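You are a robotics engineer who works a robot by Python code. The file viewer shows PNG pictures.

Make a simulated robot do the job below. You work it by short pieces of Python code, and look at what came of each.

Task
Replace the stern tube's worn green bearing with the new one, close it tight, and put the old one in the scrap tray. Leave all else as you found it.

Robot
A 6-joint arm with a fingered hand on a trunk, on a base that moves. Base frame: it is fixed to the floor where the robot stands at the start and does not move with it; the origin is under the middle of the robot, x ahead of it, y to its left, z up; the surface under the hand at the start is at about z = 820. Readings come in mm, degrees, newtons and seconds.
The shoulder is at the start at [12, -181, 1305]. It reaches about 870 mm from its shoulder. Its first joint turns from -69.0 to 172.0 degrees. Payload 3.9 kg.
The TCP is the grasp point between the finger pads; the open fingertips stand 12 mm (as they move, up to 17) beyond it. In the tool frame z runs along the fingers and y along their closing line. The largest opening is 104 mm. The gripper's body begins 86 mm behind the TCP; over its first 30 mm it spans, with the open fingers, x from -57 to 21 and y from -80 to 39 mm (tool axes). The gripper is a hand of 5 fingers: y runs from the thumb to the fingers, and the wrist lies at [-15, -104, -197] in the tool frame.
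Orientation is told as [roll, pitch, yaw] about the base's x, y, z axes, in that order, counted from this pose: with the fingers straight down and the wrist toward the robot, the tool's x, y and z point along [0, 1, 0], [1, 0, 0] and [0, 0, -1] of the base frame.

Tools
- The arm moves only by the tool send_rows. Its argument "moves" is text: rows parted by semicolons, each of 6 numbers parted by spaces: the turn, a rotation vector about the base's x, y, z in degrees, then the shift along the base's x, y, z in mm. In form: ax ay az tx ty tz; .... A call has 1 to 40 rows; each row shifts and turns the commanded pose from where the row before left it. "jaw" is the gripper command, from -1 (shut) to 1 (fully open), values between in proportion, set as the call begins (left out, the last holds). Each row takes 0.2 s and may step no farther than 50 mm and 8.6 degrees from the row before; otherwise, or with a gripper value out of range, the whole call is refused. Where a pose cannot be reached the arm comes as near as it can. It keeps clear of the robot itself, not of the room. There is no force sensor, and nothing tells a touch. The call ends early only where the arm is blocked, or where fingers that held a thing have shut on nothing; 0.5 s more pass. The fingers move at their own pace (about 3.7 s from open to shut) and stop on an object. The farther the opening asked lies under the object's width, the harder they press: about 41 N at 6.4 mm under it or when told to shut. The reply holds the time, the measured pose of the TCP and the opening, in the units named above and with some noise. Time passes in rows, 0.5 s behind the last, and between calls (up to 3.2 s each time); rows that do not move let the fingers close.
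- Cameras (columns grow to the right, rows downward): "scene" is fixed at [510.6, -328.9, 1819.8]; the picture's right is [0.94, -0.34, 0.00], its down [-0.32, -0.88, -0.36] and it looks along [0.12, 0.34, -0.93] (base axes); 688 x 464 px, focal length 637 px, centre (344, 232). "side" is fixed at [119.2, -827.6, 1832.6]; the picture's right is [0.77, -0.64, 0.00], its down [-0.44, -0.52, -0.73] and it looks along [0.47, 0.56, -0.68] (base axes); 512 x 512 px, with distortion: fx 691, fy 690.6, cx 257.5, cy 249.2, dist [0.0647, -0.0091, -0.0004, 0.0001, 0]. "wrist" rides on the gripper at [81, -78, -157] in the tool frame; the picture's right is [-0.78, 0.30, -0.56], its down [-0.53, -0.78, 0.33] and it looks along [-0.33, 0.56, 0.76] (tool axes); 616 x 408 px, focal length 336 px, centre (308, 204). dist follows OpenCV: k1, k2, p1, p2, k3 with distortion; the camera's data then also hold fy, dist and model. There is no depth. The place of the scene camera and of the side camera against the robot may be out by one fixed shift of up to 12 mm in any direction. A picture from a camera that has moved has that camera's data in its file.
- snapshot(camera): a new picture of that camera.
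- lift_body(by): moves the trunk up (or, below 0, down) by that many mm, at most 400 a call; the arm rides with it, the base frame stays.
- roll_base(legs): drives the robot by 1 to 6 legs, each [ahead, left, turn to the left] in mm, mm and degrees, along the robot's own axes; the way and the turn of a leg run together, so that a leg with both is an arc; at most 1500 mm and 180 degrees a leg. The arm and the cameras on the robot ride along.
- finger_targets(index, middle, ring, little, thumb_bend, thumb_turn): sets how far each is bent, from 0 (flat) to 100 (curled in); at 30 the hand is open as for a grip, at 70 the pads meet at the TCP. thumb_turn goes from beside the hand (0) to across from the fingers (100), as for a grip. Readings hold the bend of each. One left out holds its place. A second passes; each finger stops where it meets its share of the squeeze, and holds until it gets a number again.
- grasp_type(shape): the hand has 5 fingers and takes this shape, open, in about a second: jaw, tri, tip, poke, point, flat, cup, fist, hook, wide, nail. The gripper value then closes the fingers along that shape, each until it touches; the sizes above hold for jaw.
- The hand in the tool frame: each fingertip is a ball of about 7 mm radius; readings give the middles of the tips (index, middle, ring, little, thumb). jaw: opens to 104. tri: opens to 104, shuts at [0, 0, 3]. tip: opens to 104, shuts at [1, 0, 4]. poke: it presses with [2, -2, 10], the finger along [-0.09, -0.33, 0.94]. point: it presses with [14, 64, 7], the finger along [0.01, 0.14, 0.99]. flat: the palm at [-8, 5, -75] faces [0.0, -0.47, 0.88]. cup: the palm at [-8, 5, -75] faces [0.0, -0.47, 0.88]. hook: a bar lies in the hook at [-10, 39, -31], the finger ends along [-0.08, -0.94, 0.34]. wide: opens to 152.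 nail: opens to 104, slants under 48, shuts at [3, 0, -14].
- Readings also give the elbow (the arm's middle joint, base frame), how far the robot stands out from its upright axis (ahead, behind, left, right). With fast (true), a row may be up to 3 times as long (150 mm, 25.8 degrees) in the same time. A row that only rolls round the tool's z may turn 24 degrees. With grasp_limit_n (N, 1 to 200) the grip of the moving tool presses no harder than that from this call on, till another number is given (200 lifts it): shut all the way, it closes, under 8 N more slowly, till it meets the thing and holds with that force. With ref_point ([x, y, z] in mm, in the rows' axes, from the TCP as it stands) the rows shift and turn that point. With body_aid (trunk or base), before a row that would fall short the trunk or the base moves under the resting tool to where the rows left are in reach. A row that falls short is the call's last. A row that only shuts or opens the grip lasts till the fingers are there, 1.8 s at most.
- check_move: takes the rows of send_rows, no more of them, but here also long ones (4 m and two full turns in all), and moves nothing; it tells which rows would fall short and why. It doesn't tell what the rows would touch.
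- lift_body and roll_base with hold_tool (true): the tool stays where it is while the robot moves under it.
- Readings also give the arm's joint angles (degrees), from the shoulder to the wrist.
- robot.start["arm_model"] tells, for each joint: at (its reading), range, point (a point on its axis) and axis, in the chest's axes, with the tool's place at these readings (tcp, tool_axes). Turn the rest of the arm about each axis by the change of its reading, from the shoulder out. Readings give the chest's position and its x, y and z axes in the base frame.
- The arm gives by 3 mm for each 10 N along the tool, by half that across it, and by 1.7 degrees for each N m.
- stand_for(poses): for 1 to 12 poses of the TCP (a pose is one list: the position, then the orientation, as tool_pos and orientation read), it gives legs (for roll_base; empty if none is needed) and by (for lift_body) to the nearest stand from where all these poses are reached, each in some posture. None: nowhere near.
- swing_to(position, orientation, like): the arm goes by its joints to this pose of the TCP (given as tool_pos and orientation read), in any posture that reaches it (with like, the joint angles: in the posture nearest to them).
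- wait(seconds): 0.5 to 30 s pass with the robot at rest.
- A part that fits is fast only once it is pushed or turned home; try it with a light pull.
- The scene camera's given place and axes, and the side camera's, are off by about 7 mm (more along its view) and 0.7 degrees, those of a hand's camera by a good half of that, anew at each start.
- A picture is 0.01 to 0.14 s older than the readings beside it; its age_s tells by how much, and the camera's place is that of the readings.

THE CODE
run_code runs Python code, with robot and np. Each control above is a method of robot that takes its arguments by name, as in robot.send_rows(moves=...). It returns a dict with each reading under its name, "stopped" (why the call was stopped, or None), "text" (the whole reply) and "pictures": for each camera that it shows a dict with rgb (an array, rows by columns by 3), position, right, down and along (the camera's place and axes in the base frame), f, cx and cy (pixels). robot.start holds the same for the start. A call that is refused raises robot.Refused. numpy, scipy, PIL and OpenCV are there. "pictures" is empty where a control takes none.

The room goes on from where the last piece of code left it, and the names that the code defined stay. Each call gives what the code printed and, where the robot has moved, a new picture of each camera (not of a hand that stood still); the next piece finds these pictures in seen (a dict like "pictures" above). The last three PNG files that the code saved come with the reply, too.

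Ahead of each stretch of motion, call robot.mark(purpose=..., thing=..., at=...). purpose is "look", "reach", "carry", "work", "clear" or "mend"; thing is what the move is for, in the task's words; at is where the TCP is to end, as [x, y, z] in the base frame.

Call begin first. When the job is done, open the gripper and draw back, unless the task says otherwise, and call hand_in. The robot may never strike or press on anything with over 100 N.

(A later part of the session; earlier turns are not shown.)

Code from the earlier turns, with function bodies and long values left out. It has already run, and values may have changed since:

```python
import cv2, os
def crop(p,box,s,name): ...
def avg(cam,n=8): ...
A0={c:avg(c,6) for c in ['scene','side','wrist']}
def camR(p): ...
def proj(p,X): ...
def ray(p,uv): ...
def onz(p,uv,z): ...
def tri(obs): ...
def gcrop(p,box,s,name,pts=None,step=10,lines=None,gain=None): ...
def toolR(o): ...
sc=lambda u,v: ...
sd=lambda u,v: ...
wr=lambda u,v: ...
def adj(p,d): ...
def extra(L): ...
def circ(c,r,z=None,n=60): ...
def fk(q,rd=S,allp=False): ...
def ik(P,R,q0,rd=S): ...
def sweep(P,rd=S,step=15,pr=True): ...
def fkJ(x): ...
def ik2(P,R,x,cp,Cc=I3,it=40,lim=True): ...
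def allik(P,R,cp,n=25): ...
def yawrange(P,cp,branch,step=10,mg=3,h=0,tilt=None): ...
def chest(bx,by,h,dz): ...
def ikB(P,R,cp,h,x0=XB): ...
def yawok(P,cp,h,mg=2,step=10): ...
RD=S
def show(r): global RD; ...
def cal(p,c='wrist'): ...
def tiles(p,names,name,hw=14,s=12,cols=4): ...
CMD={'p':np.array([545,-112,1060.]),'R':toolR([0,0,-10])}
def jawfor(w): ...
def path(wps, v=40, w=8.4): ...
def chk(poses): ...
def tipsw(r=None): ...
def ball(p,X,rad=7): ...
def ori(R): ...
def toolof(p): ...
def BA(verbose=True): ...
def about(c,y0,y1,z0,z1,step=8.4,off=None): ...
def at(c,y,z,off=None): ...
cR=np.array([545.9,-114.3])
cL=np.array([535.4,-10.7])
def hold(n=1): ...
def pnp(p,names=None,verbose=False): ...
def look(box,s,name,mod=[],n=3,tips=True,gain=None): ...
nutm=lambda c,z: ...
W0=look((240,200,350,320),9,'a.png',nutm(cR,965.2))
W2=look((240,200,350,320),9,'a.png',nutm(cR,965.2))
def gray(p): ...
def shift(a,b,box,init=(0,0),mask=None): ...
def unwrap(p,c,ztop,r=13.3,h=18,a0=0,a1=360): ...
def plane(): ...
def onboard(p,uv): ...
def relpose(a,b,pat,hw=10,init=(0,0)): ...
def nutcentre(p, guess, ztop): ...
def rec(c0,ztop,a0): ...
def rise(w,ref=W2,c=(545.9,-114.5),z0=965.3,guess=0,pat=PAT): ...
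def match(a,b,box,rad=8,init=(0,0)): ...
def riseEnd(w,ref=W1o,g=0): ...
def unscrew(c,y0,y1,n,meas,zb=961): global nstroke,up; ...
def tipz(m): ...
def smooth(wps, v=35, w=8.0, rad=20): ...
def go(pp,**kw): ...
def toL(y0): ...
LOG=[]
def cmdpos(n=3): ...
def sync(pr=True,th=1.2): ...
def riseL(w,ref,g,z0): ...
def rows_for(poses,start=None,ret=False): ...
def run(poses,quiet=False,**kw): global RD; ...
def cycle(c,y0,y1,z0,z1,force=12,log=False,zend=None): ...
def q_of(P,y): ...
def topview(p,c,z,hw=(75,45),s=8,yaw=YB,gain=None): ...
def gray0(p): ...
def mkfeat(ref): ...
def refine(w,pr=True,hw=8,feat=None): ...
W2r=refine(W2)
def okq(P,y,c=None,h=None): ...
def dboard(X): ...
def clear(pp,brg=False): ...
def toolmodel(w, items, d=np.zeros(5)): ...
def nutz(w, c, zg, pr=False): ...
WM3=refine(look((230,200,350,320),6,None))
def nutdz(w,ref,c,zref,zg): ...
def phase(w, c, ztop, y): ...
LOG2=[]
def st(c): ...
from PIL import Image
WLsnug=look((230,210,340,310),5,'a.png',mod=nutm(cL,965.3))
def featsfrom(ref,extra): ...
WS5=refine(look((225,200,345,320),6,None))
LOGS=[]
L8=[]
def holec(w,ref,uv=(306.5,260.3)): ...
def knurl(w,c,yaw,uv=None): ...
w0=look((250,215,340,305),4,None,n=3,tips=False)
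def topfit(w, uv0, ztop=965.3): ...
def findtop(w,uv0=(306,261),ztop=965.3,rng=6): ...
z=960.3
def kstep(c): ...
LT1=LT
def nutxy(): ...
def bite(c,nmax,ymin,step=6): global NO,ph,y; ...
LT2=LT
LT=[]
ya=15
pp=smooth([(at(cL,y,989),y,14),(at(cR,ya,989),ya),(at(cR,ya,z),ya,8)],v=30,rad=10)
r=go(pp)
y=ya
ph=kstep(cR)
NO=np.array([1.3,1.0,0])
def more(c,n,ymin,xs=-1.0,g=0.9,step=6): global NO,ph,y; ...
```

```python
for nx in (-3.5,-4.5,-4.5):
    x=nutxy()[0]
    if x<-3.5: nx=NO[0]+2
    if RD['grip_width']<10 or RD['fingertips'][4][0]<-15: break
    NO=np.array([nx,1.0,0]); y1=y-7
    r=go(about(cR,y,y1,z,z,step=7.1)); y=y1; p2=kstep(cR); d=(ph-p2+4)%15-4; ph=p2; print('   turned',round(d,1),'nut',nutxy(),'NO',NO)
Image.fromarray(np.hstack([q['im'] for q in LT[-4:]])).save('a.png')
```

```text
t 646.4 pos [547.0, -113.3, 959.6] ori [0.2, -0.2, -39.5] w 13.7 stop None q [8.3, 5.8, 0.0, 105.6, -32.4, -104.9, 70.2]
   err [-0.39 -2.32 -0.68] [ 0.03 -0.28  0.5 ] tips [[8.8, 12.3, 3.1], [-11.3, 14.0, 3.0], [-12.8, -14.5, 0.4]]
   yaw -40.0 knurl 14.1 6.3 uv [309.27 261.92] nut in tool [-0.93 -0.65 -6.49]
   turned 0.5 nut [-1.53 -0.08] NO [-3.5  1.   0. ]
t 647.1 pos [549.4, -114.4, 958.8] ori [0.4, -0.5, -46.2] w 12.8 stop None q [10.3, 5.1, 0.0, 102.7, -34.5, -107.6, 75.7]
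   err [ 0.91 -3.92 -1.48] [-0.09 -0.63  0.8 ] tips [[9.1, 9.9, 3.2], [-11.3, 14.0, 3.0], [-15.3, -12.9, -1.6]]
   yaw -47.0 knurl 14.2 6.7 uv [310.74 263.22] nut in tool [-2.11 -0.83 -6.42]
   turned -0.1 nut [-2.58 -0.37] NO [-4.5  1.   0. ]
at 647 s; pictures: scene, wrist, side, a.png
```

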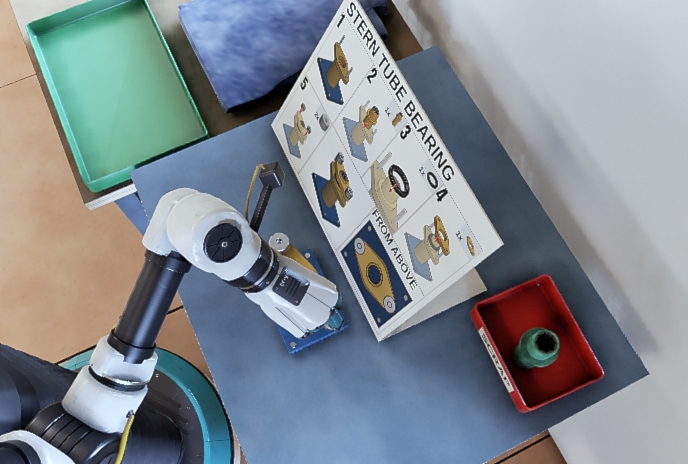

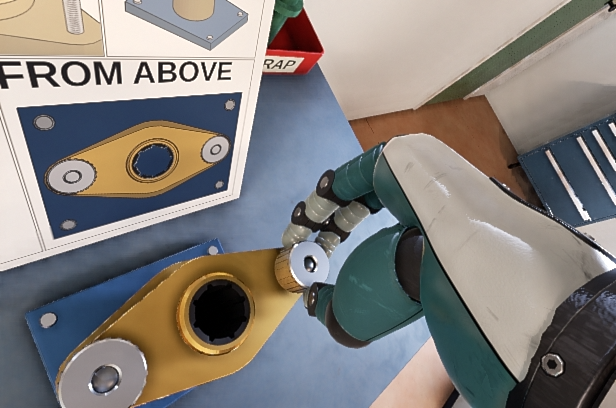

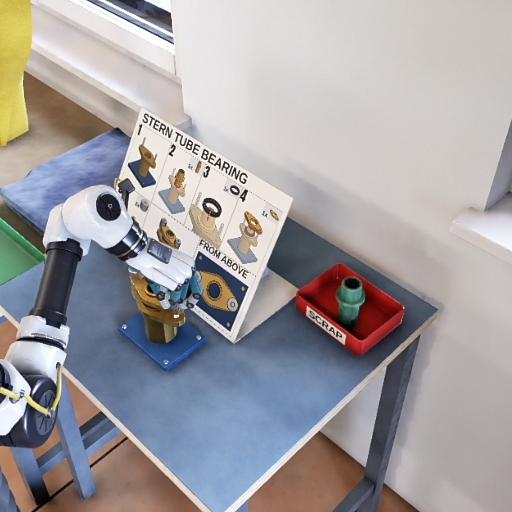

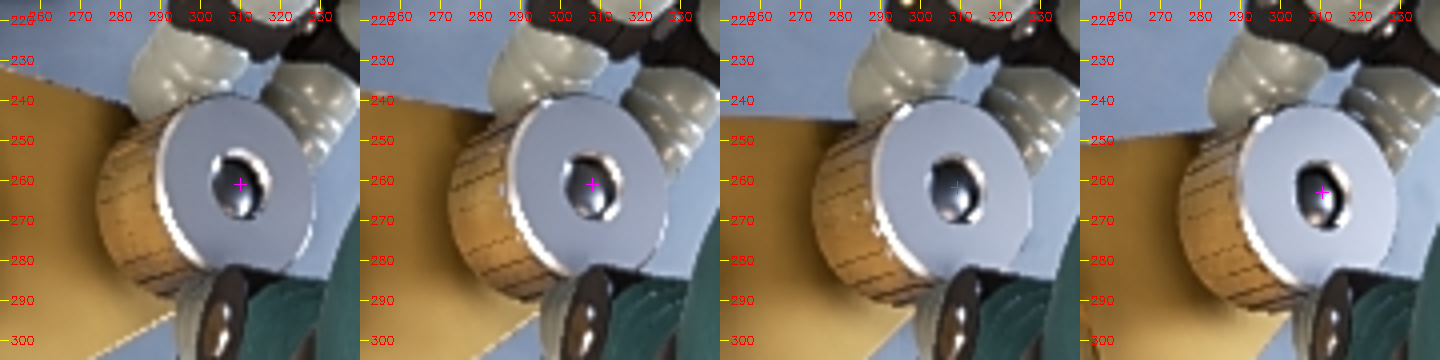

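```python
NO=np.array([0.3,0.6,0])
r=go([(at(cR,y,z,np.array([-2,0.6,0])),CMD['R']),(at(cR,y,z),CMD['R'])],jaw=jawfor(34),quiet=True)
if r['grip_width']<31: r=run(hold(1),jaw=jawfor(34))
LT3=LT; LT=[]; ph=kstep(cR)
r=run(hold(1),jaw=-1,grasp_limit_n=10); ph=kstep(cR)
for k in range(2):
    y1=y+7; r=go(about(cR,y,y1,z,z,step=7.1)); y=y1; p2=kstep(cR); d=(p2-ph+4)%15-4; ph=p2; print('   turned back',round(d,1),'nut',nutxy())
    if d>2.5: break
Image.fromarray(np.hstack([q['im'] for q in LT[-4:]])).save('a.png')
Image.fromarray(np.vstack([q['un'][:,:348] for q in LT])).resize((348*3,42*2*(len(LT)))).save('b.png')
```

```text
yaw -47.0 knurl 13.3 5.8 uv [307.97 259.21] nut in tool [ 0.42  0.32 -6.57]
t 650.0 pos [544.2, -113.5, 959.2] ori [0.4, 0.1, -46.9] w 18.9 stop None q [10.0, 5.4, 0.0, 103.4, -33.7, -108.5, 76.2]
   err [-1.09  0.58 -1.08] [ 0.35 -0.22  0.1 ] tips [[8.7, 16.6, 4.8], [-8.8, 16.1, 4.4], [0.3, -17.8, 2.7]]
   yaw -47.0 knurl 12.6 8.0 uv [307.76 258.32] nut in tool [ 0.23  1.24 -5.61]
t 650.9 pos [544.1, -114.0, 959.3] ori [0.2, 0.2, -40.2] w 18.5 stop None q [8.1, 6.2, 0.0, 106.1, -31.7, -105.7, 71.0]
   err [-1.19  0.18 -0.98] [ 0.28  0.02 -0.2 ] tips [[8.7, 16.6, 4.8], [-8.6, 16.1, 3.7], [2.2, -17.8, 3.5]]
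   yaw -40.0 knurl 13.4 4.8 uv [307.06 258.33] nut in tool [ 0.29  1.37 -4.91]
   turned back 0.8 nut [0.27 1.34]
t 651.7 pos [545.4, -114.3, 960.4] ori [0.0, 0.3, -33.3] w 18.5 stop None q [6.1, 7.3, 0.0, 108.7, -29.0, -102.9, 65.9]
   err [ 0.21 -0.12  0.12] [ 0.16  0.25 -0.3 ] tips [[8.7, 16.6, 4.8], [-8.6, 16.1, 3.7], [3.4, -17.8, 2.7]]
   yaw -33.0 knurl 14.5 5.2 uv [306.23 258.08] nut in tool [ 1.46  0.57 -6.15]
   turned back 1.1 nut [0.8 1.2]
at 652 s; pictures: scene, wrist, side, a.png, b.png
```

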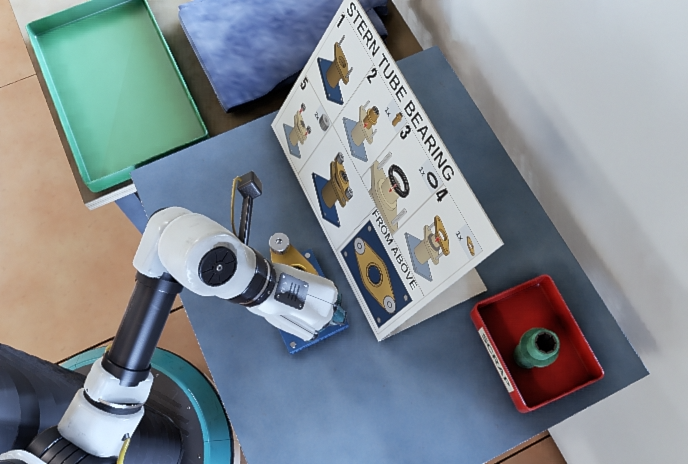

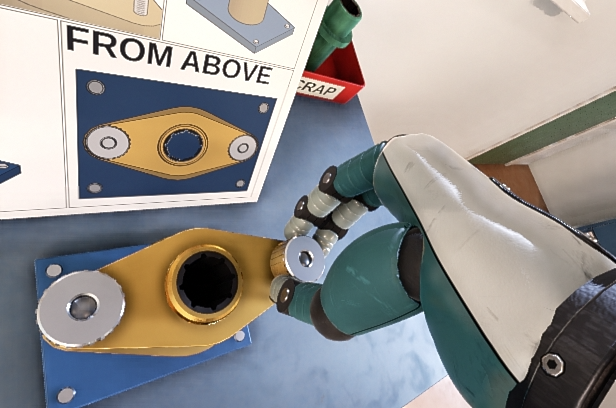

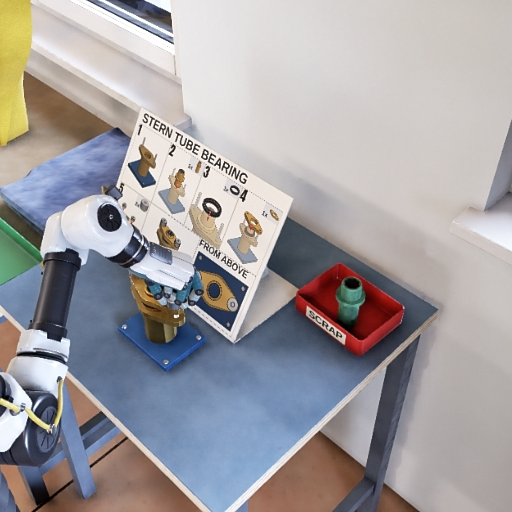

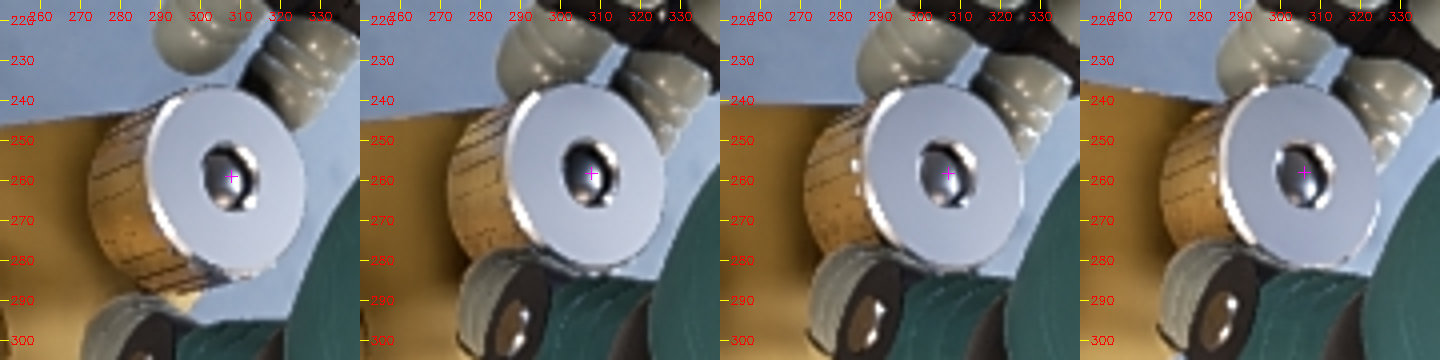

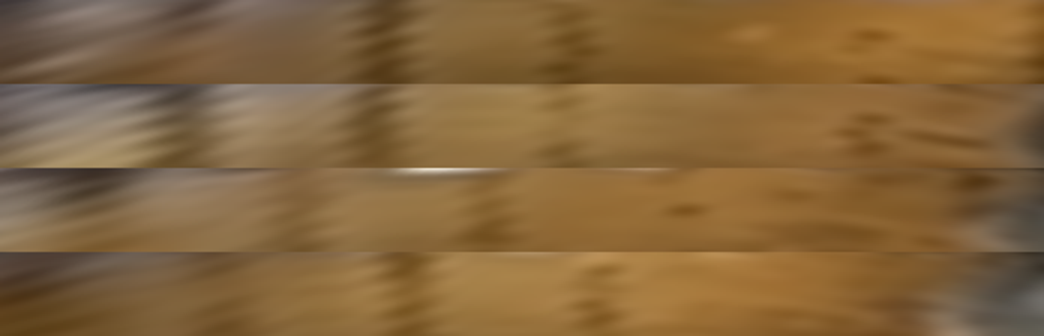

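```python
def cen(q,uv,s=12,h=30):
    M=np.array([[1/s,0,uv[0]-0.5-h-8],[0,1/s,uv[1]-0.5-h]],np.float32)
    return cv2.warpAffine(q['rgb'],M,(int(2*h*s),int(2*h*s)),flags=cv2.INTER_CUBIC|cv2.WARP_INVERSE_MAP)
A=[cen(q,findtop(q),8) for q in (W0,W2r,LT[2],LOGS[-1])]
B=[cen(q,findtop(q),8) for q in (LOG[0],LT2[0],LOG2[1],WLsnug)]
Image.fromarray(np.vstack([np.hstack(A),np.hstack(B)])).save('a.png')
for nm,q in (('W0',W0),('W2',W2),('7th',LOGS[-1]),('now-47',LT[0]),('now-40',LT[2]),('now-33',LT[3]),('L0',LOG[0]),('L0g',LOG[1]),('L-11',LT2[0]),('L-11g',LT2[1]),('Lsnug',LOG2[1])):
    qq=dict(q); w=refine(qq,pr=False); u=findtop(q); print(nm,onz(w,u,965.3),w['P'])
```

```text
W0 [ 546.14 -114.87  965.3 ] [ 544.94 -111.11  961.25]
W2 [ 546.17 -114.61  965.3 ] [ 545.9  -111.88  962.01]
7th [ 546.13 -115.    965.3 ] [ 546.17 -115.64  961.07]
now-47 [ 545.97 -114.85  965.3 ] [ 545.47 -113.6   960.47]
now-40 [ 545.94 -114.66  965.3 ] [ 544.74 -114.38  959.86]
now-33 [ 546.   -114.47  965.3 ] [ 544.57 -114.84  959.9 ]
L0 [535.65 -10.79 965.3 ] [534.73  -9.66 960.05]
L0g [535.66 -11.   965.3 ] [535.82  -9.28 959.49]
L-11 [535.8  -10.93 965.3 ] [535.6  -10.73 960.44]
L-11g [535.85 -10.95 965.3 ] [535.13 -11.16 960.27]
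Lsnug [535.67 -10.82 965.3 ] [535.49 -11.12 960.64]
at 652 s; pictures: a.png
```

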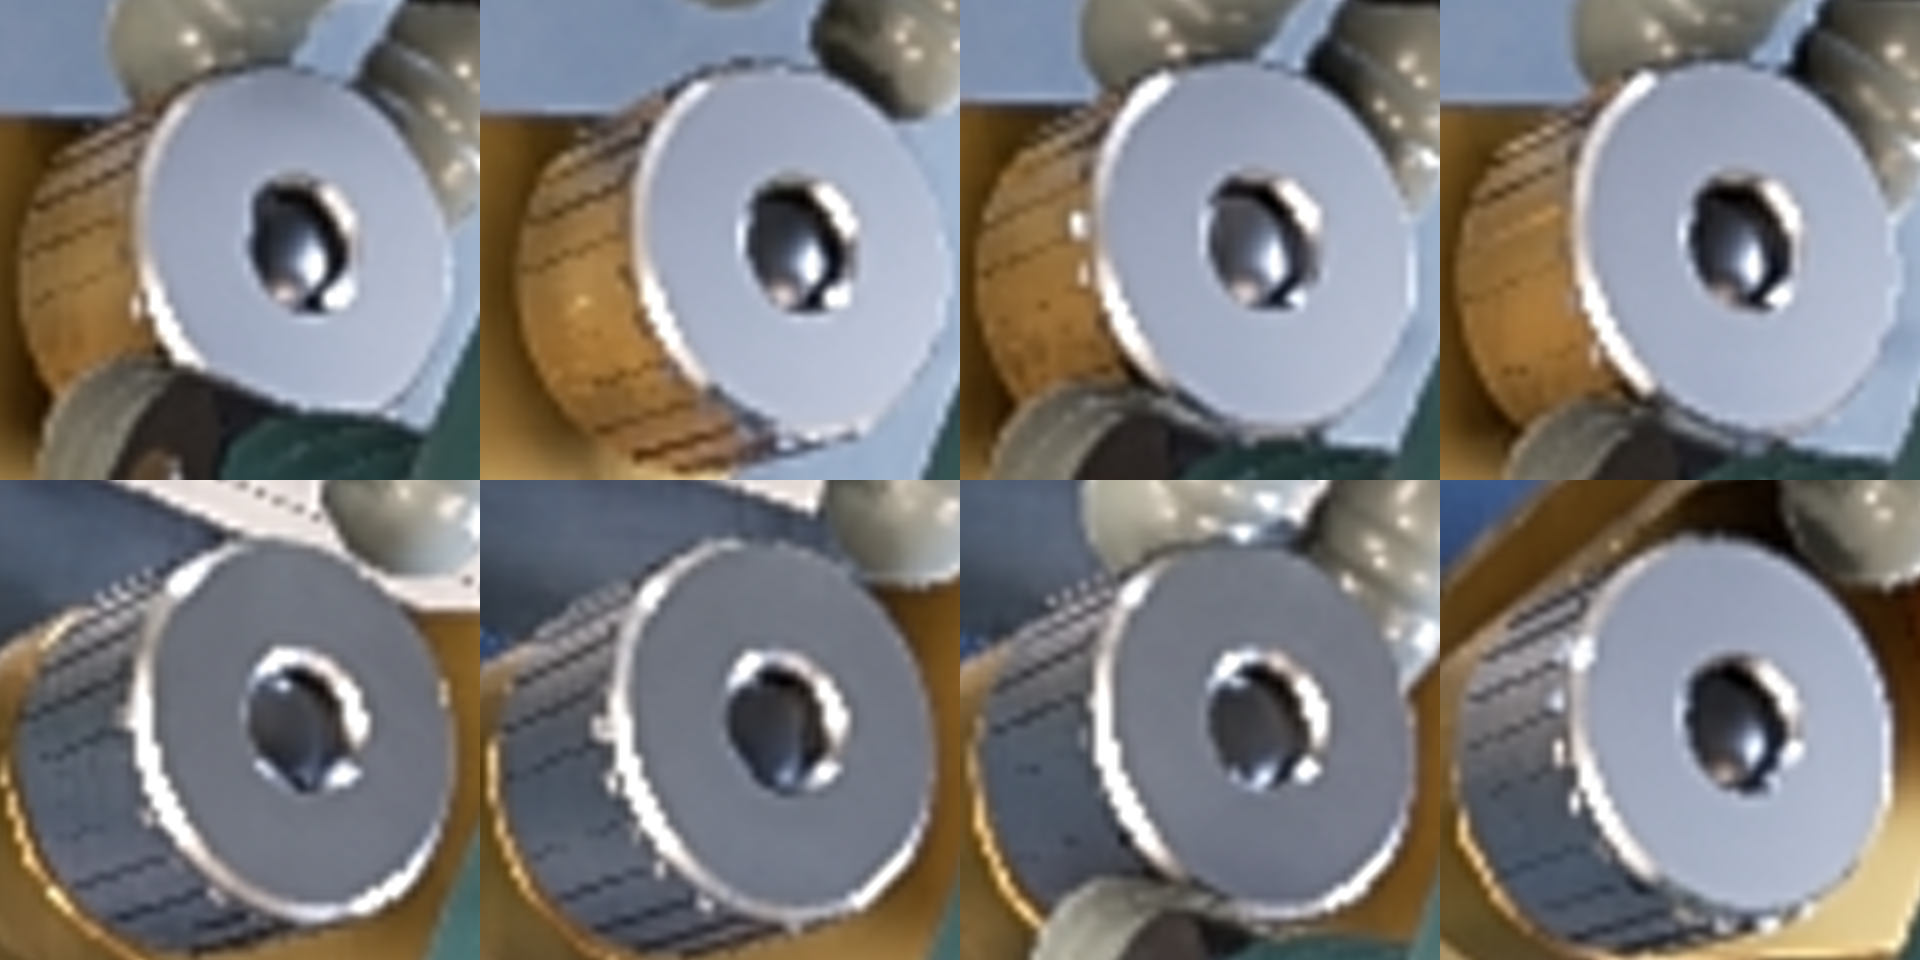

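```python
def triset(L):
    ob_=[]
    for q in L:
        w=refine(dict(q),pr=False); u=q['uv'] if 'uv' in q else findtop(q); ob_.append((w,topfit(q,u)))
    X,res=tri(ob_); return X,np.sqrt(np.mean(np.square(res))),[round(ori(q['R'])[2]) for q in L]
print('right now',triset([w0]+LT3[1:]+LT))
print('left now ',triset(LT1[:5]+LT2+LT3[:1]))
print('left snug',triset(LOG2[1:]+[WLsnug]+LT1[:3]))
print('left orig',triset(LOG[:4]))
for nm,q in (('7th',LOGS[-1]),('8th',L8[-1]),('now',LT[2]),('now',LT3[-2])):
    w=refine(dict(q),pr=False); print(nm,nutdz(w,W2r,cR,965.3,965.3),nutdz(w,refine(dict(W0),pr=False),cR,965.3,965.3),nutdz(w,WS5,cR,969.5,965.3))
w=refine(dict(LT2[6]),pr=False); print('left',ori(w['R']),nutdz(w,WM3,cL,969.7,965.3),nutdz(refine(dict(WLsnug),pr=False),WM3,cL,969.7,965.3))
print('left vs orig',nutdz(refine(dict(LT2[0]),pr=False),refine(dict(LOG[0]),pr=False),cL,965.3,965.3))
```

```text
right now (array([ 545.96, -114.34,  965.53]), np.float64(0.21625148758413884), [40, 15, 15, 9, 3, -3, -9, -15, -20, -26, -33, -39, -46, -47, -47, -40, -33])
left now  (array([535.68, -10.85, 965.55]), np.float64(0.2892519086655551), [45, 38, 31, 25, 17, -11, -11, -17, -23, -28, -34, -40, -46, -52, -53])
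left snug (array([535.47, -10.75, 965.54]), np.float64(0.2041241452319315), [-10, -40, -40, 45, 38, 31])
left orig (array([535.15, -10.24, 966.46]), np.float64(0.24238399287081647), [-5, -5, 27, 38])
7th (-0.18, -0.61, 0.946) (-0.18, 0.88, 0.942) (0.33, -0.13, 0.973)
8th (-0.89, 0.94, 0.909) (-0.42, 3.54, 0.869) (-0.19, 1.34, 0.892)
now (-0.49, -1.14, 0.914) (-0.53, -0.09, 0.943) (-0.01, -0.76, 0.952)
now (-0.91, 0.73, 0.935) (-0.53, 3.83, 0.846) (-0.19, 2.21, 0.897)
left [  0.19   0.18 -40.26] (0.45, 0.09, 0.989) (-0.11, -0.03, 0.972)
left vs orig (-0.01, -0.03, 0.958)
at 652 s; pictures: none, as the robot has not moved
```

```python
NO=np.array([0.3,0.5,0])
r=run(hold(1),jaw=jawfor(38),quiet=True); sync()
r=go(about(cR,y,-2,z,z,step=8.4),quiet=True); y=-2
LT4=LT; LT=[]; ph=kstep(cR); x0=nutxy(); print(x0)
NO=NO+np.r_[np.clip(np.array([-0.3,0.1])-x0,-1.5,1.5),0]; print(NO)
r=run([(at(cR,y,z),CMD['R'])],jaw=-1,grasp_limit_n=200); ph=kstep(cR); print(nutxy())
Image.fromarray(np.hstack([q['im'] for q in LT[-4:]])).save('a.png')
```

```text
yaw -2.0 knurl 12.7 8.3 uv [307.23 260.76] nut in tool [ 0.01 -0.19 -5.52]
[-0.17 -0.08]
[0.17 0.68 0.  ]
t 656.5 pos [546.1, -113.5, 959.2] ori [0.5, 0.1, -2.0] w 15.1 stop None q [-3.2, 17.4, 0.0, 118.9, -9.6, -89.9, 47.4]
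   err [ 0.91  0.98 -1.08] [ 0.5   0.08 -0.  ] tips [[8.3, 14.3, 3.4], [-10.1, 16.0, 3.5], [0.5, -16.8, 3.5]]
   yaw -2.0 knurl 14.4 7.6 uv [308.83 258.85] nut in tool [ 0.21  0.56 -7.02]
[-0.84  1.63]
at 657 s; pictures: scene, wrist, side, a.png
```

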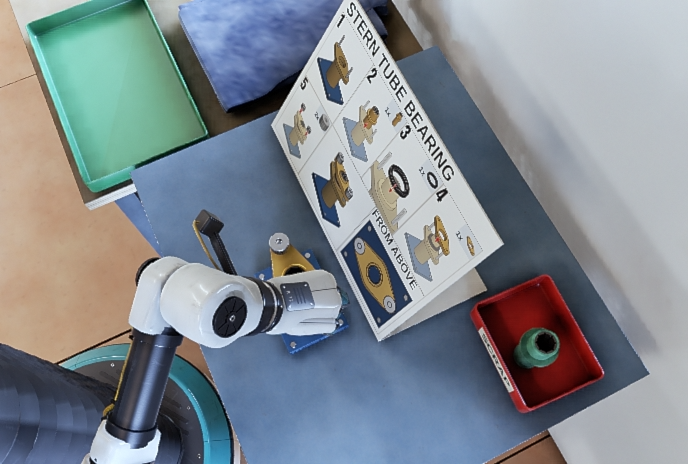

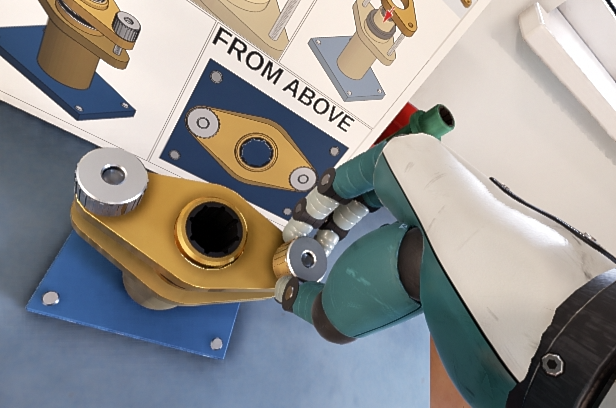

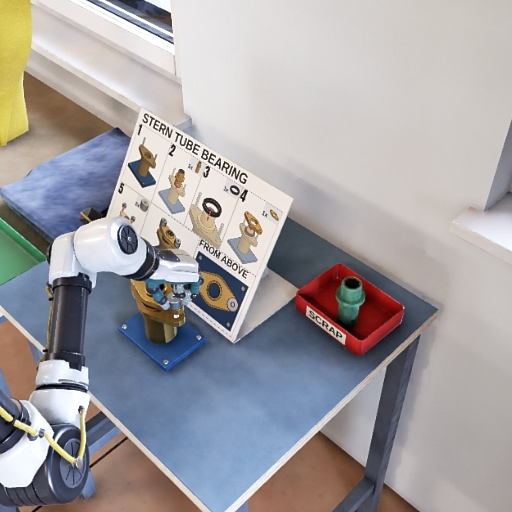

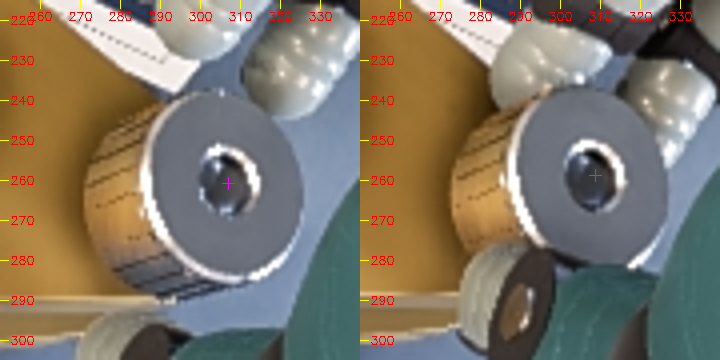

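```python
def more2(c,n,ymin,xs=-0.3,g=0.7,step=6):
    global y,ph,NO
    for k in range(n):
        x=nutxy()[0]
        if abs(x)>5.5 or RD['grip_width']<9.5 or y-step<ymin or RD['fingertips'][4][0]<-11: break
        NO=np.array([float(np.clip(NO[0]+np.clip(-g*(x-xs),-1.5,1.3),-3,4.2)),NO[1],0])
        y1=y-step; r=go(about(c,y,y1,z,z,step=step+.1)); y=y1; p2=kstep(c); d=(ph-p2+4)%15-4; ph=p2
        wv=refine(dict(LT[-1]),pr=False); print('   turned',round(d,1),'nut',nutxy(),'NO',NO,'vis yaw err',round(ori(wv['R'])[2]-y,2))
more2(cR,4,-56)
Image.fromarray(np.hstack([q['im'] for q in LT[-5:]])).save('a.png')
print('left  vis',[round(ori(refine(dict(q),pr=False)['R'])[2],2) for q in LT2])
print('right vis',[round(ori(refine(dict(q),pr=False)['R'])[2],2) for q in LT3])
```

```text
t 657.2 pos [544.3, -112.3, 958.3] ori [0.6, 0.0, -7.5] w 13.9 stop None q [-1.7, 14.9, 0.0, 117.5, -13.8, -91.9, 50.4]
   err [-0.89  2.48 -1.98] [ 0.59 -0.08  0.5 ] tips [[8.3, 14.3, 3.4], [-11.9, 15.6, 4.0], [-1.9, -17.2, 1.6]]
   yaw -8.0 knurl 13.8 5.8 uv [311.25 260.08] nut in tool [-2.34  1.57 -5.38]
   turned 0.6 nut [-2.43  1.71] NO [0.55 0.68 0.  ] vis yaw err 0.47
t 657.9 pos [545.0, -113.8, 959.8] ori [0.5, 0.0, -13.8] w 13.3 stop None q [0.0, 12.6, 0.0, 115.8, -18.1, -94.4, 53.9]
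   err [ 0.21  2.08 -0.48] [ 0.49 -0.12  0.2 ] tips [[10.5, 12.7, 3.7], [-10.0, 15.4, 4.4], [-2.9, -16.0, 2.3]]
   yaw -14.0 knurl 14.5 7.8 uv [309.68 258.4 ] nut in tool [-0.22  1.1  -6.98]
   turned -0.7 nut [-1.28  2.2 ] NO [1.85 0.68 0.  ] vis yaw err 0.43
t 658.6 pos [546.1, -114.7, 958.9] ori [0.3, -0.1, -19.5] w 12.8 stop None q [1.7, 10.7, 0.0, 113.8, -21.8, -96.7, 57.1]
   err [ 1.71  1.78 -1.38] [ 0.25 -0.2   0.5 ] tips [[9.4, 14.3, 3.8], [-9.9, 14.9, 3.8], [-3.5, -17.9, 2.9]]
   yaw -20.0 knurl 0.0 5.6 uv [309.06 259.11] nut in tool [-0.03  0.55 -6.92]
   turned -0.5 nut [-1.01  1.55] NO [2.54 0.68 0.  ] vis yaw err 0.66
t 659.3 pos [545.2, -114.7, 959.6] ori [0.2, 0.2, -25.8] w 12.0 stop None q [3.6, 9.2, 0.0, 111.8, -25.2, -99.5, 61.1]
   err [ 1.21  1.98 -0.68] [0.27 0.09 0.2 ] tips [[9.9, 13.5, 4.3], [-7.1, 15.7, 3.8], [-5.2, -17.4, 2.1]]
   yaw -26.0 knurl 14.4 5.4 uv [306.93 259.47] nut in tool [ 0.47  0.38 -5.56]
   turned 0.6 nut [0.19 0.6 ] NO [3.03 0.68 0.  ] vis yaw err 0.21
left  vis [np.float64(-10.93), np.float64(-10.97), np.float64(-16.7), np.float64(-22.64), np.float64(-28.39), np.float64(-33.9), np.float64(-40.26), np.float64(-45.7), np.float64(-52.06)]
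right vis [np.float64(-52.87), np.float64(14.89), np.float64(14.84), np.float64(9.07), np.float64(2.84), np.float64(-2.83), np.float64(-8.88), np.float64(-14.91), np.float64(-20.47), np.float64(-26.05), np.float64(-32.43), np.float64(-39.37), np.float64(-46.16)]
at 659 s; pictures: scene, wrist, side, a.png
```

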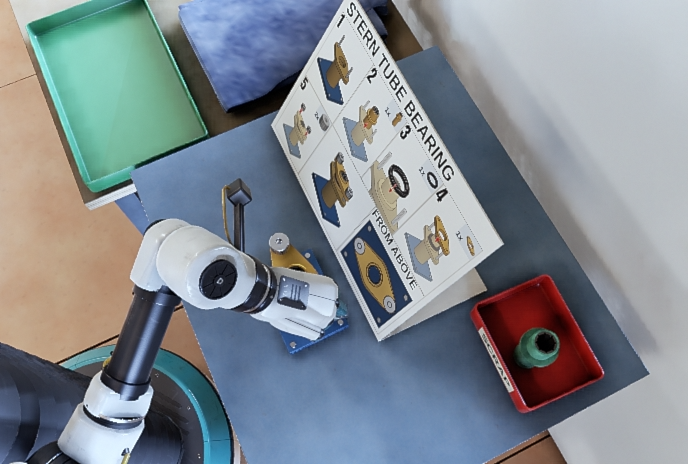

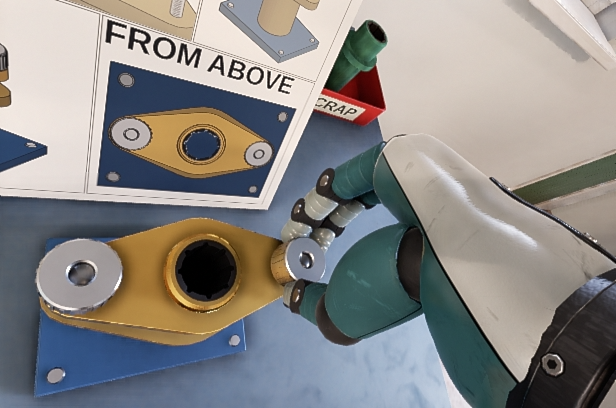

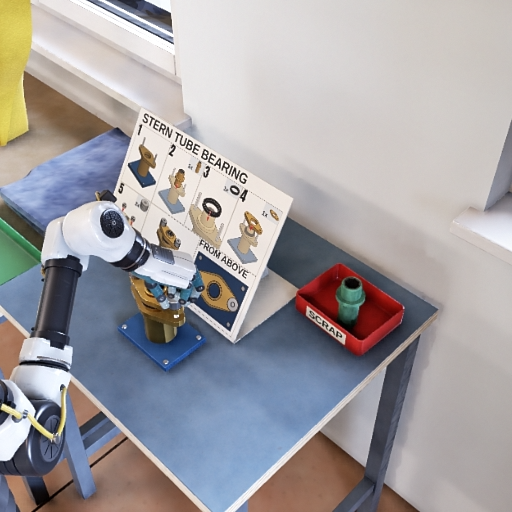

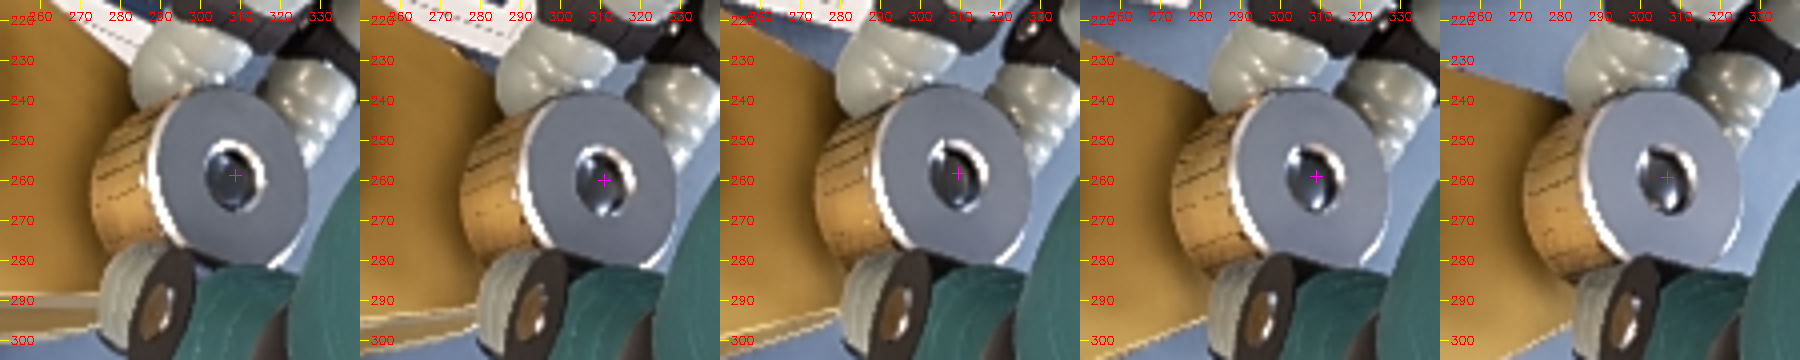

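```python
more2(cR,4,-56,xs=-0.8,g=0.6)
Image.fromarray(np.hstack([q['im'] for q in LT[-5:]])).save('a.png')
```

```text
t 660.0 pos [545.3, -114.2, 959.5] ori [0.6, -0.2, -31.3] w 12.1 stop None q [5.0, 7.7, 0.0, 109.8, -28.4, -101.3, 65.0]
   err [ 1.31  1.78 -0.78] [ 0.41 -0.49  0.7 ] tips [[9.9, 13.5, 4.3], [-7.1, 15.7, 3.8], [-6.6, -16.8, 1.9]]
   yaw -32.0 knurl 0.2 7.8 uv [307.38 259.31] nut in tool [ 0.48  0.34 -6.05]
   turned -0.8 nut [-0.05  0.85] NO [2.44 0.68 0.  ] vis yaw err 0.71
t 660.6 pos [545.8, -115.7, 959.4] ori [0.5, -0.1, -37.3] w 13.1 stop None q [6.9, 6.5, 0.0, 107.3, -31.0, -103.9, 69.0]
   err [ 1.71 -0.22 -0.88] [ 0.33 -0.38  0.7 ] tips [[9.9, 13.5, 4.3], [-10.5, 14.1, 2.5], [-7.0, -16.0, 1.9]]
   yaw -38.0 knurl 14.8 5.5 uv [308.56 259.06] nut in tool [ 0.58  0.11 -7.48]
   turned 0.4 nut [-0.71  1.41] NO [2.   0.68 0.  ] vis yaw err 0.9
t 661.2 pos [545.5, -115.0, 958.9] ori [0.5, -0.2, -43.6] w 12.8 stop None q [8.7, 5.7, 0.0, 104.9, -33.1, -106.6, 73.8]
   err [ 1.41  0.18 -1.38] [ 0.22 -0.49  0.4 ] tips [[9.9, 13.5, 4.3], [-8.7, 15.3, 2.9], [-7.1, -15.8, 1.6]]
   yaw -44.0 knurl 12.9 6.9 uv [307.39 259.2 ] nut in tool [ 0.55  0.36 -6.14]
   turned 1.9 nut [-0.05  0.92] NO [1.94 0.68 0.  ] vis yaw err 0.56
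t 661.8 pos [544.6, -118.0, 958.4] ori [0.3, -0.3, -49.5] w 12.8 stop None q [10.3, 5.2, 0.0, 102.5, -34.6, -109.4, 78.3]
   err [ 0.31 -3.22 -1.88] [-0.04 -0.42  0.5 ] tips [[8.0, 14.9, 3.9], [-8.7, 12.8, 3.3], [-6.4, -14.6, 1.7]]
   yaw -50.0 knurl 12.5 3.1 uv [303.53 257.9 ] nut in tool [ 3.67 -0.83 -7.33]
   turned 0.4 nut [2.4  0.38] NO [1.49 0.68 0.  ] vis yaw err 0.61
at 662 s; pictures: scene, wrist, side, a.png
```

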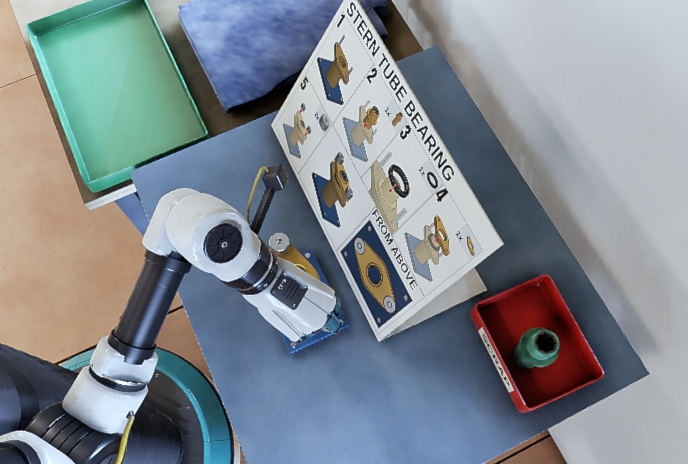

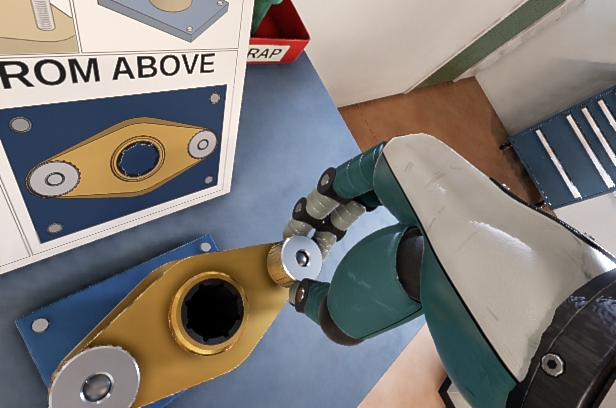

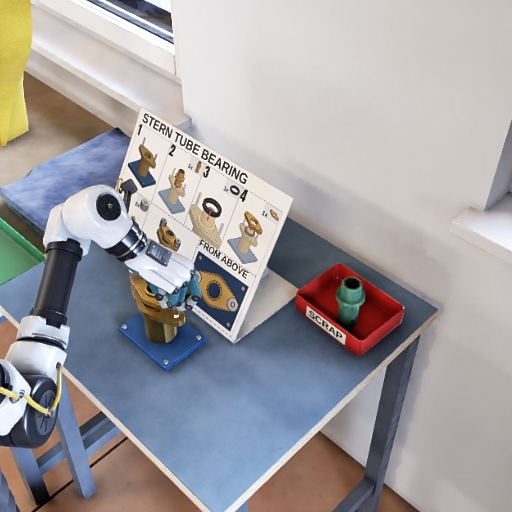

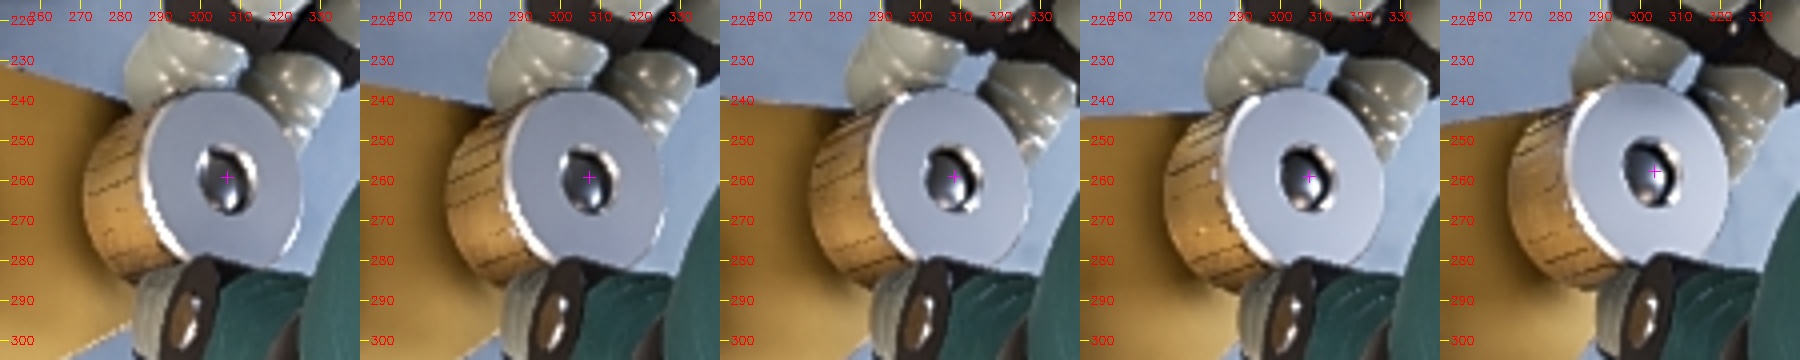

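```python
NO=np.zeros(3)
for tgt,ye in (((480,-170,1070),-40),((500,-170,1060),-30),((500,-200,1060),-20),((480,-200,1050),-10),((480,-220,1060),0)):
    pp=smooth([((cR[0],cR[1],992),y+4,14),(tgt,ye)],v=30,rad=15)
    print(tgt,ye,len(pp),robot.check_move(moves=rows_for(pp))['text'][:330],okq(tgt,ye))
```

```text
(480, -170, 1070) -40 6 would fall short: row 4, 5, 6 (row 4: joint 5 at its end (1 is at the shoulder); short by 32.0 mm and 1.0 degrees; the last pose is in reach with the trunk moved by -50.0 mm; with body_aid the robot looks for a place from which the rows are in reach)
fingertips at the last pose, as now bent (base frame): [[497.0, -172.0, 1066.0] 6/12/131/-128!
(500, -170, 1060) -30 6 would fall short: row 4, 5, 6 (row 4: joint 5 at its end (1 is at the shoulder); short by 11.0 mm and 1.0 degrees; another posture of the arm reaches the last pose; with body_aid the robot looks for a place from which the rows are in reach)
fingertips at the last pose, as now bent (base frame): [[517.0, -169.0, 1056.0], [507.0,  3/18/132/-122!
(500, -200, 1060) -20 6 would fall short: row 5, 6 (row 5: joint 5 at its end (1 is at the shoulder); short by 32.0 mm and 6.0 degrees; the last pose is in reach with the trunk moved by -300.0 mm; with body_aid the robot looks for a place from which the rows are in reach)
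fingertips at the last pose, as now bent (base frame): [[517.0, -196.0, 1056.0],  --
(480, -200, 1050) -10 7 would fall short: row 7 (row 7: joint 3 at its end (1 is at the shoulder); short by 14.0 mm and 4.0 degrees; the last pose is in reach with the trunk moved by -350.0 mm; with body_aid the robot looks for a place from which the rows are in reach)
fingertips at the last pose, as now bent (base frame): [[496.0, -193.0, 1046.0], [49 --
(480, -220, 1060) 0 8 would fall short: row 7, 8 (row 7: joint 3 at its end (1 is at the shoulder); short by 18.0 mm and 6.0 degrees; the last pose is in reach with the trunk moved by -350.0 mm; with body_aid the robot looks for a place from which the rows are in reach)
fingertips at the last pose, as now bent (base frame): [[495.0, -211.0, 1056.0],  --
at 662 s; pictures: scene, wrist, side
```

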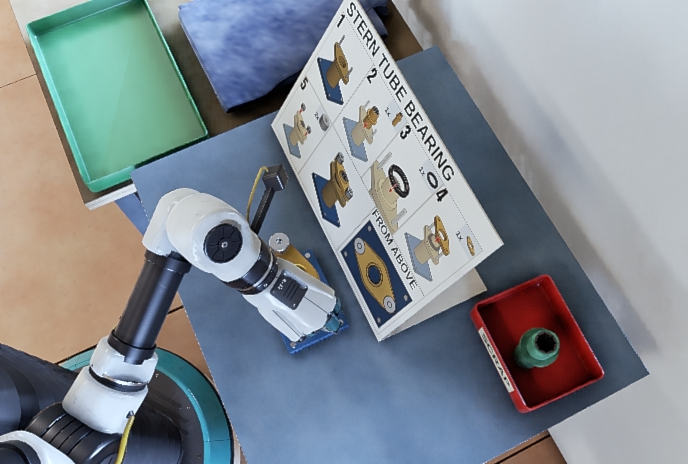

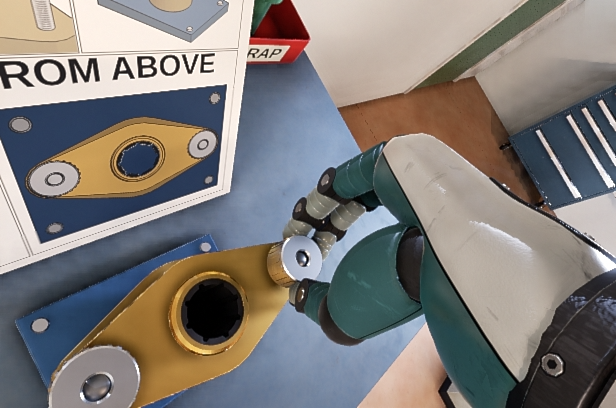

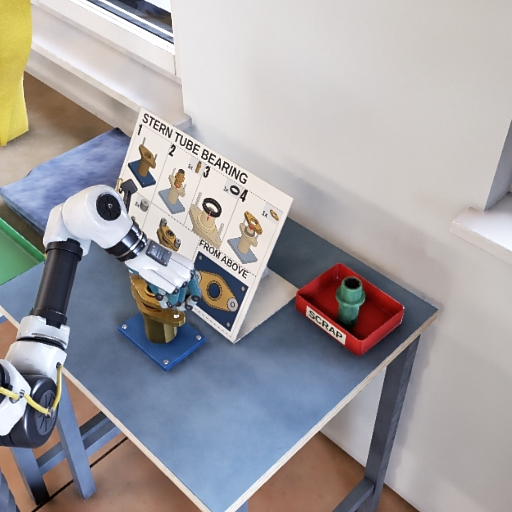

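```python
for tgt,ye in (((480,20,1070),10),((470,-20,1070),0),((500,-60,1080),0),((540,-100,1080),0),((460,60,1060),20),((545,-114,1060),-10),((560,-220,1030),-35)):
    pp=smooth([((cR[0],cR[1],992),y+16,14),(tgt,ye)],v=30,rad=15)
    print(tgt,ye,len(pp),robot.check_move(moves=rows_for(pp))['text'][:200].split('\n')[0],okq(tgt,ye))
# hand tilts up as it goes back
for tgt,o in (((520,-130,1080),[0,-20,-35]),((510,-160,1080),[0,-25,-40]),((490,-150,1090),[0,-30,-45]),((520,-130,1080),[0,20,-35])):
    pp=path([((cR[0],cR[1],988),y+6,14),(tgt,toolR(o),25)])
    print(tgt,o,len(pp),robot.check_move(moves=rows_for(pp))['text'][:200].split('\n')[0])
```

```text
(480, 20, 1070) 10 8 would fall short: row 7, 8 (row 7: the arm would meet the robot's body; short by 28.0 mm and 7.0 degrees; no clear posture reaches the last pose from here; it does with the base 71.0 mm ahead and 71.0 17/-17/120/-100
(470, -20, 1070) 0 7 would fall short: row 6, 7 (row 6: the arm would meet the robot's body; short by 7.0 mm and 2.0 degrees; no clear posture reaches the last pose from here; it does with the base 71.0 mm ahead and 71.0  14/-16/124/-103
(500, -60, 1080) 0 7 every row is in reach 14/0/128/-111
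(540, -100, 1080) 0 7 every row is in reach 11/18/128/-112
(460, 60, 1060) 20 10 would fall short: row 7, 8, 9, 10 (row 7: the arm would meet the robot's body; short by 20.0 mm and 5.0 degrees; no clear posture reaches the last pose from here; it does with the base 71.0 mm ahead a 16/-24/118/-95!
(545, -114, 1060) -10 6 every row is in reach 9/17/125/-111
(560, -220, 1030) -35 6 every row is in reach -7/44/126/-112
(520, -130, 1080) [0, -20, -35] 6 every row is in reach
(510, -160, 1080) [0, -25, -40] 7 every row is in reach
(490, -150, 1090) [0, -30, -45] 7 would fall short: row 6, 7 (row 6: the arm would meet the robot's body; short by 9.0 mm and 2.0 degrees; another posture of the arm reaches the last pose; with body_aid the robot looks for a place fro
(520, -130, 1080) [0, 20, -35] 6 would fall short: row 3, 4, 5, 6 (row 3: joint 5 at its end (1 is at the shoulder); short by 10.0 mm and 2.0 degrees; another posture of the arm reaches the last pose; with body_aid the robot looks fo
at 662 s; pictures: scene, wrist, side
```

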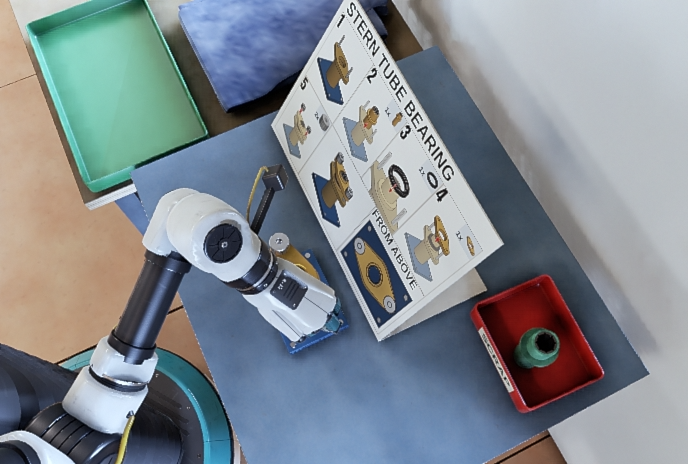

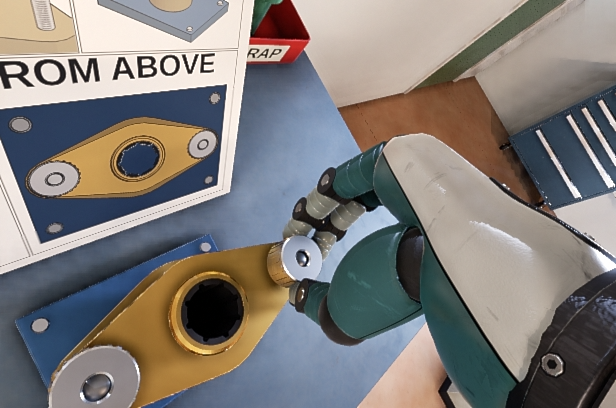

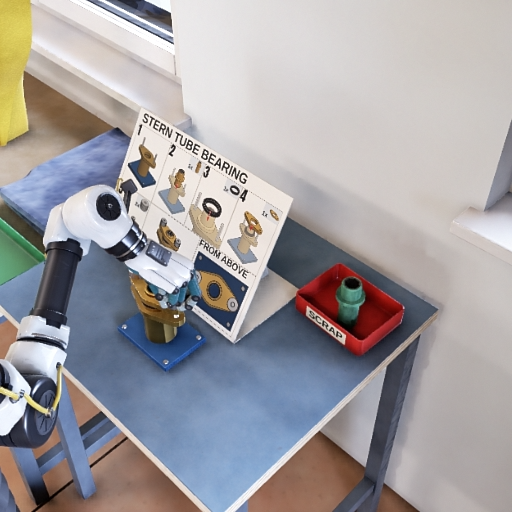

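```python
robot.mark(purpose='clear',thing='right gland nut',at=[515,-160,1085])
r=run([(at(cR,y,z,np.array([0.8,0.4,0])),CMD['R'])],jaw=jawfor(40),quiet=True)
if r['grip_width']<36: r=run(hold(1),jaw=jawfor(40))
LT5=LT; LT=[]; kstep(cR)
pp=path([((cR[0],cR[1],988),y+6,14),((515,-160,1085),toolR([0,-25,-40]),25)])
print(clear(pp))
r=go(pp,jaw=1,grasp_limit_n=200)
Z={c:avg(c,6) for c in ('scene','side','wrist')}
print(A0.keys())
for c in ('scene','side'):
    a=A0[c]['rgb']; b=Z[c]['rgb']; im=Image.fromarray(np.hstack([a,b])); im.resize((int(im.width*1.5),int(im.height*1.5)),Image.LANCZOS).save(f'f_{c}.png')
Image.fromarray(np.hstack([gcrop(A0['side'],(100,240,230,380),6,None),gcrop(Z['side'],(100,240,230,380),6,None)])).save('a.png')
```

```text
yaw -50.0 knurl 13.2 6.9 uv [307.66 256.76] nut in tool [ 1.18  1.44 -6.73]
{'cam': 183, 'brk': 233, 'wrist': 252, 'wrist2': 298, 'neck': 227, 'palm': 166, 'fing': 123, 'thumb': 174, 'forearm': 251, 'J2max': 7}
t 666.4 pos [515.9, -159.9, 1087.1] ori [0.2, -24.9, -39.8] w 95.0 stop None q [5.3, -2.6, 0.0, 121.1, -65.2, -99.2, 53.8]
   err [0.91 0.08 2.12] [ 0.17 -0.02  0.31] tips [[9.3, 58.2, 2.4], [-8.5, 59.1, 3.8], [-0.1, -58.7, 1.0]]
dict_keys(['scene', 'side', 'wrist'])
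at 669 s; pictures: scene, wrist, side, f_side.png, a.png
```

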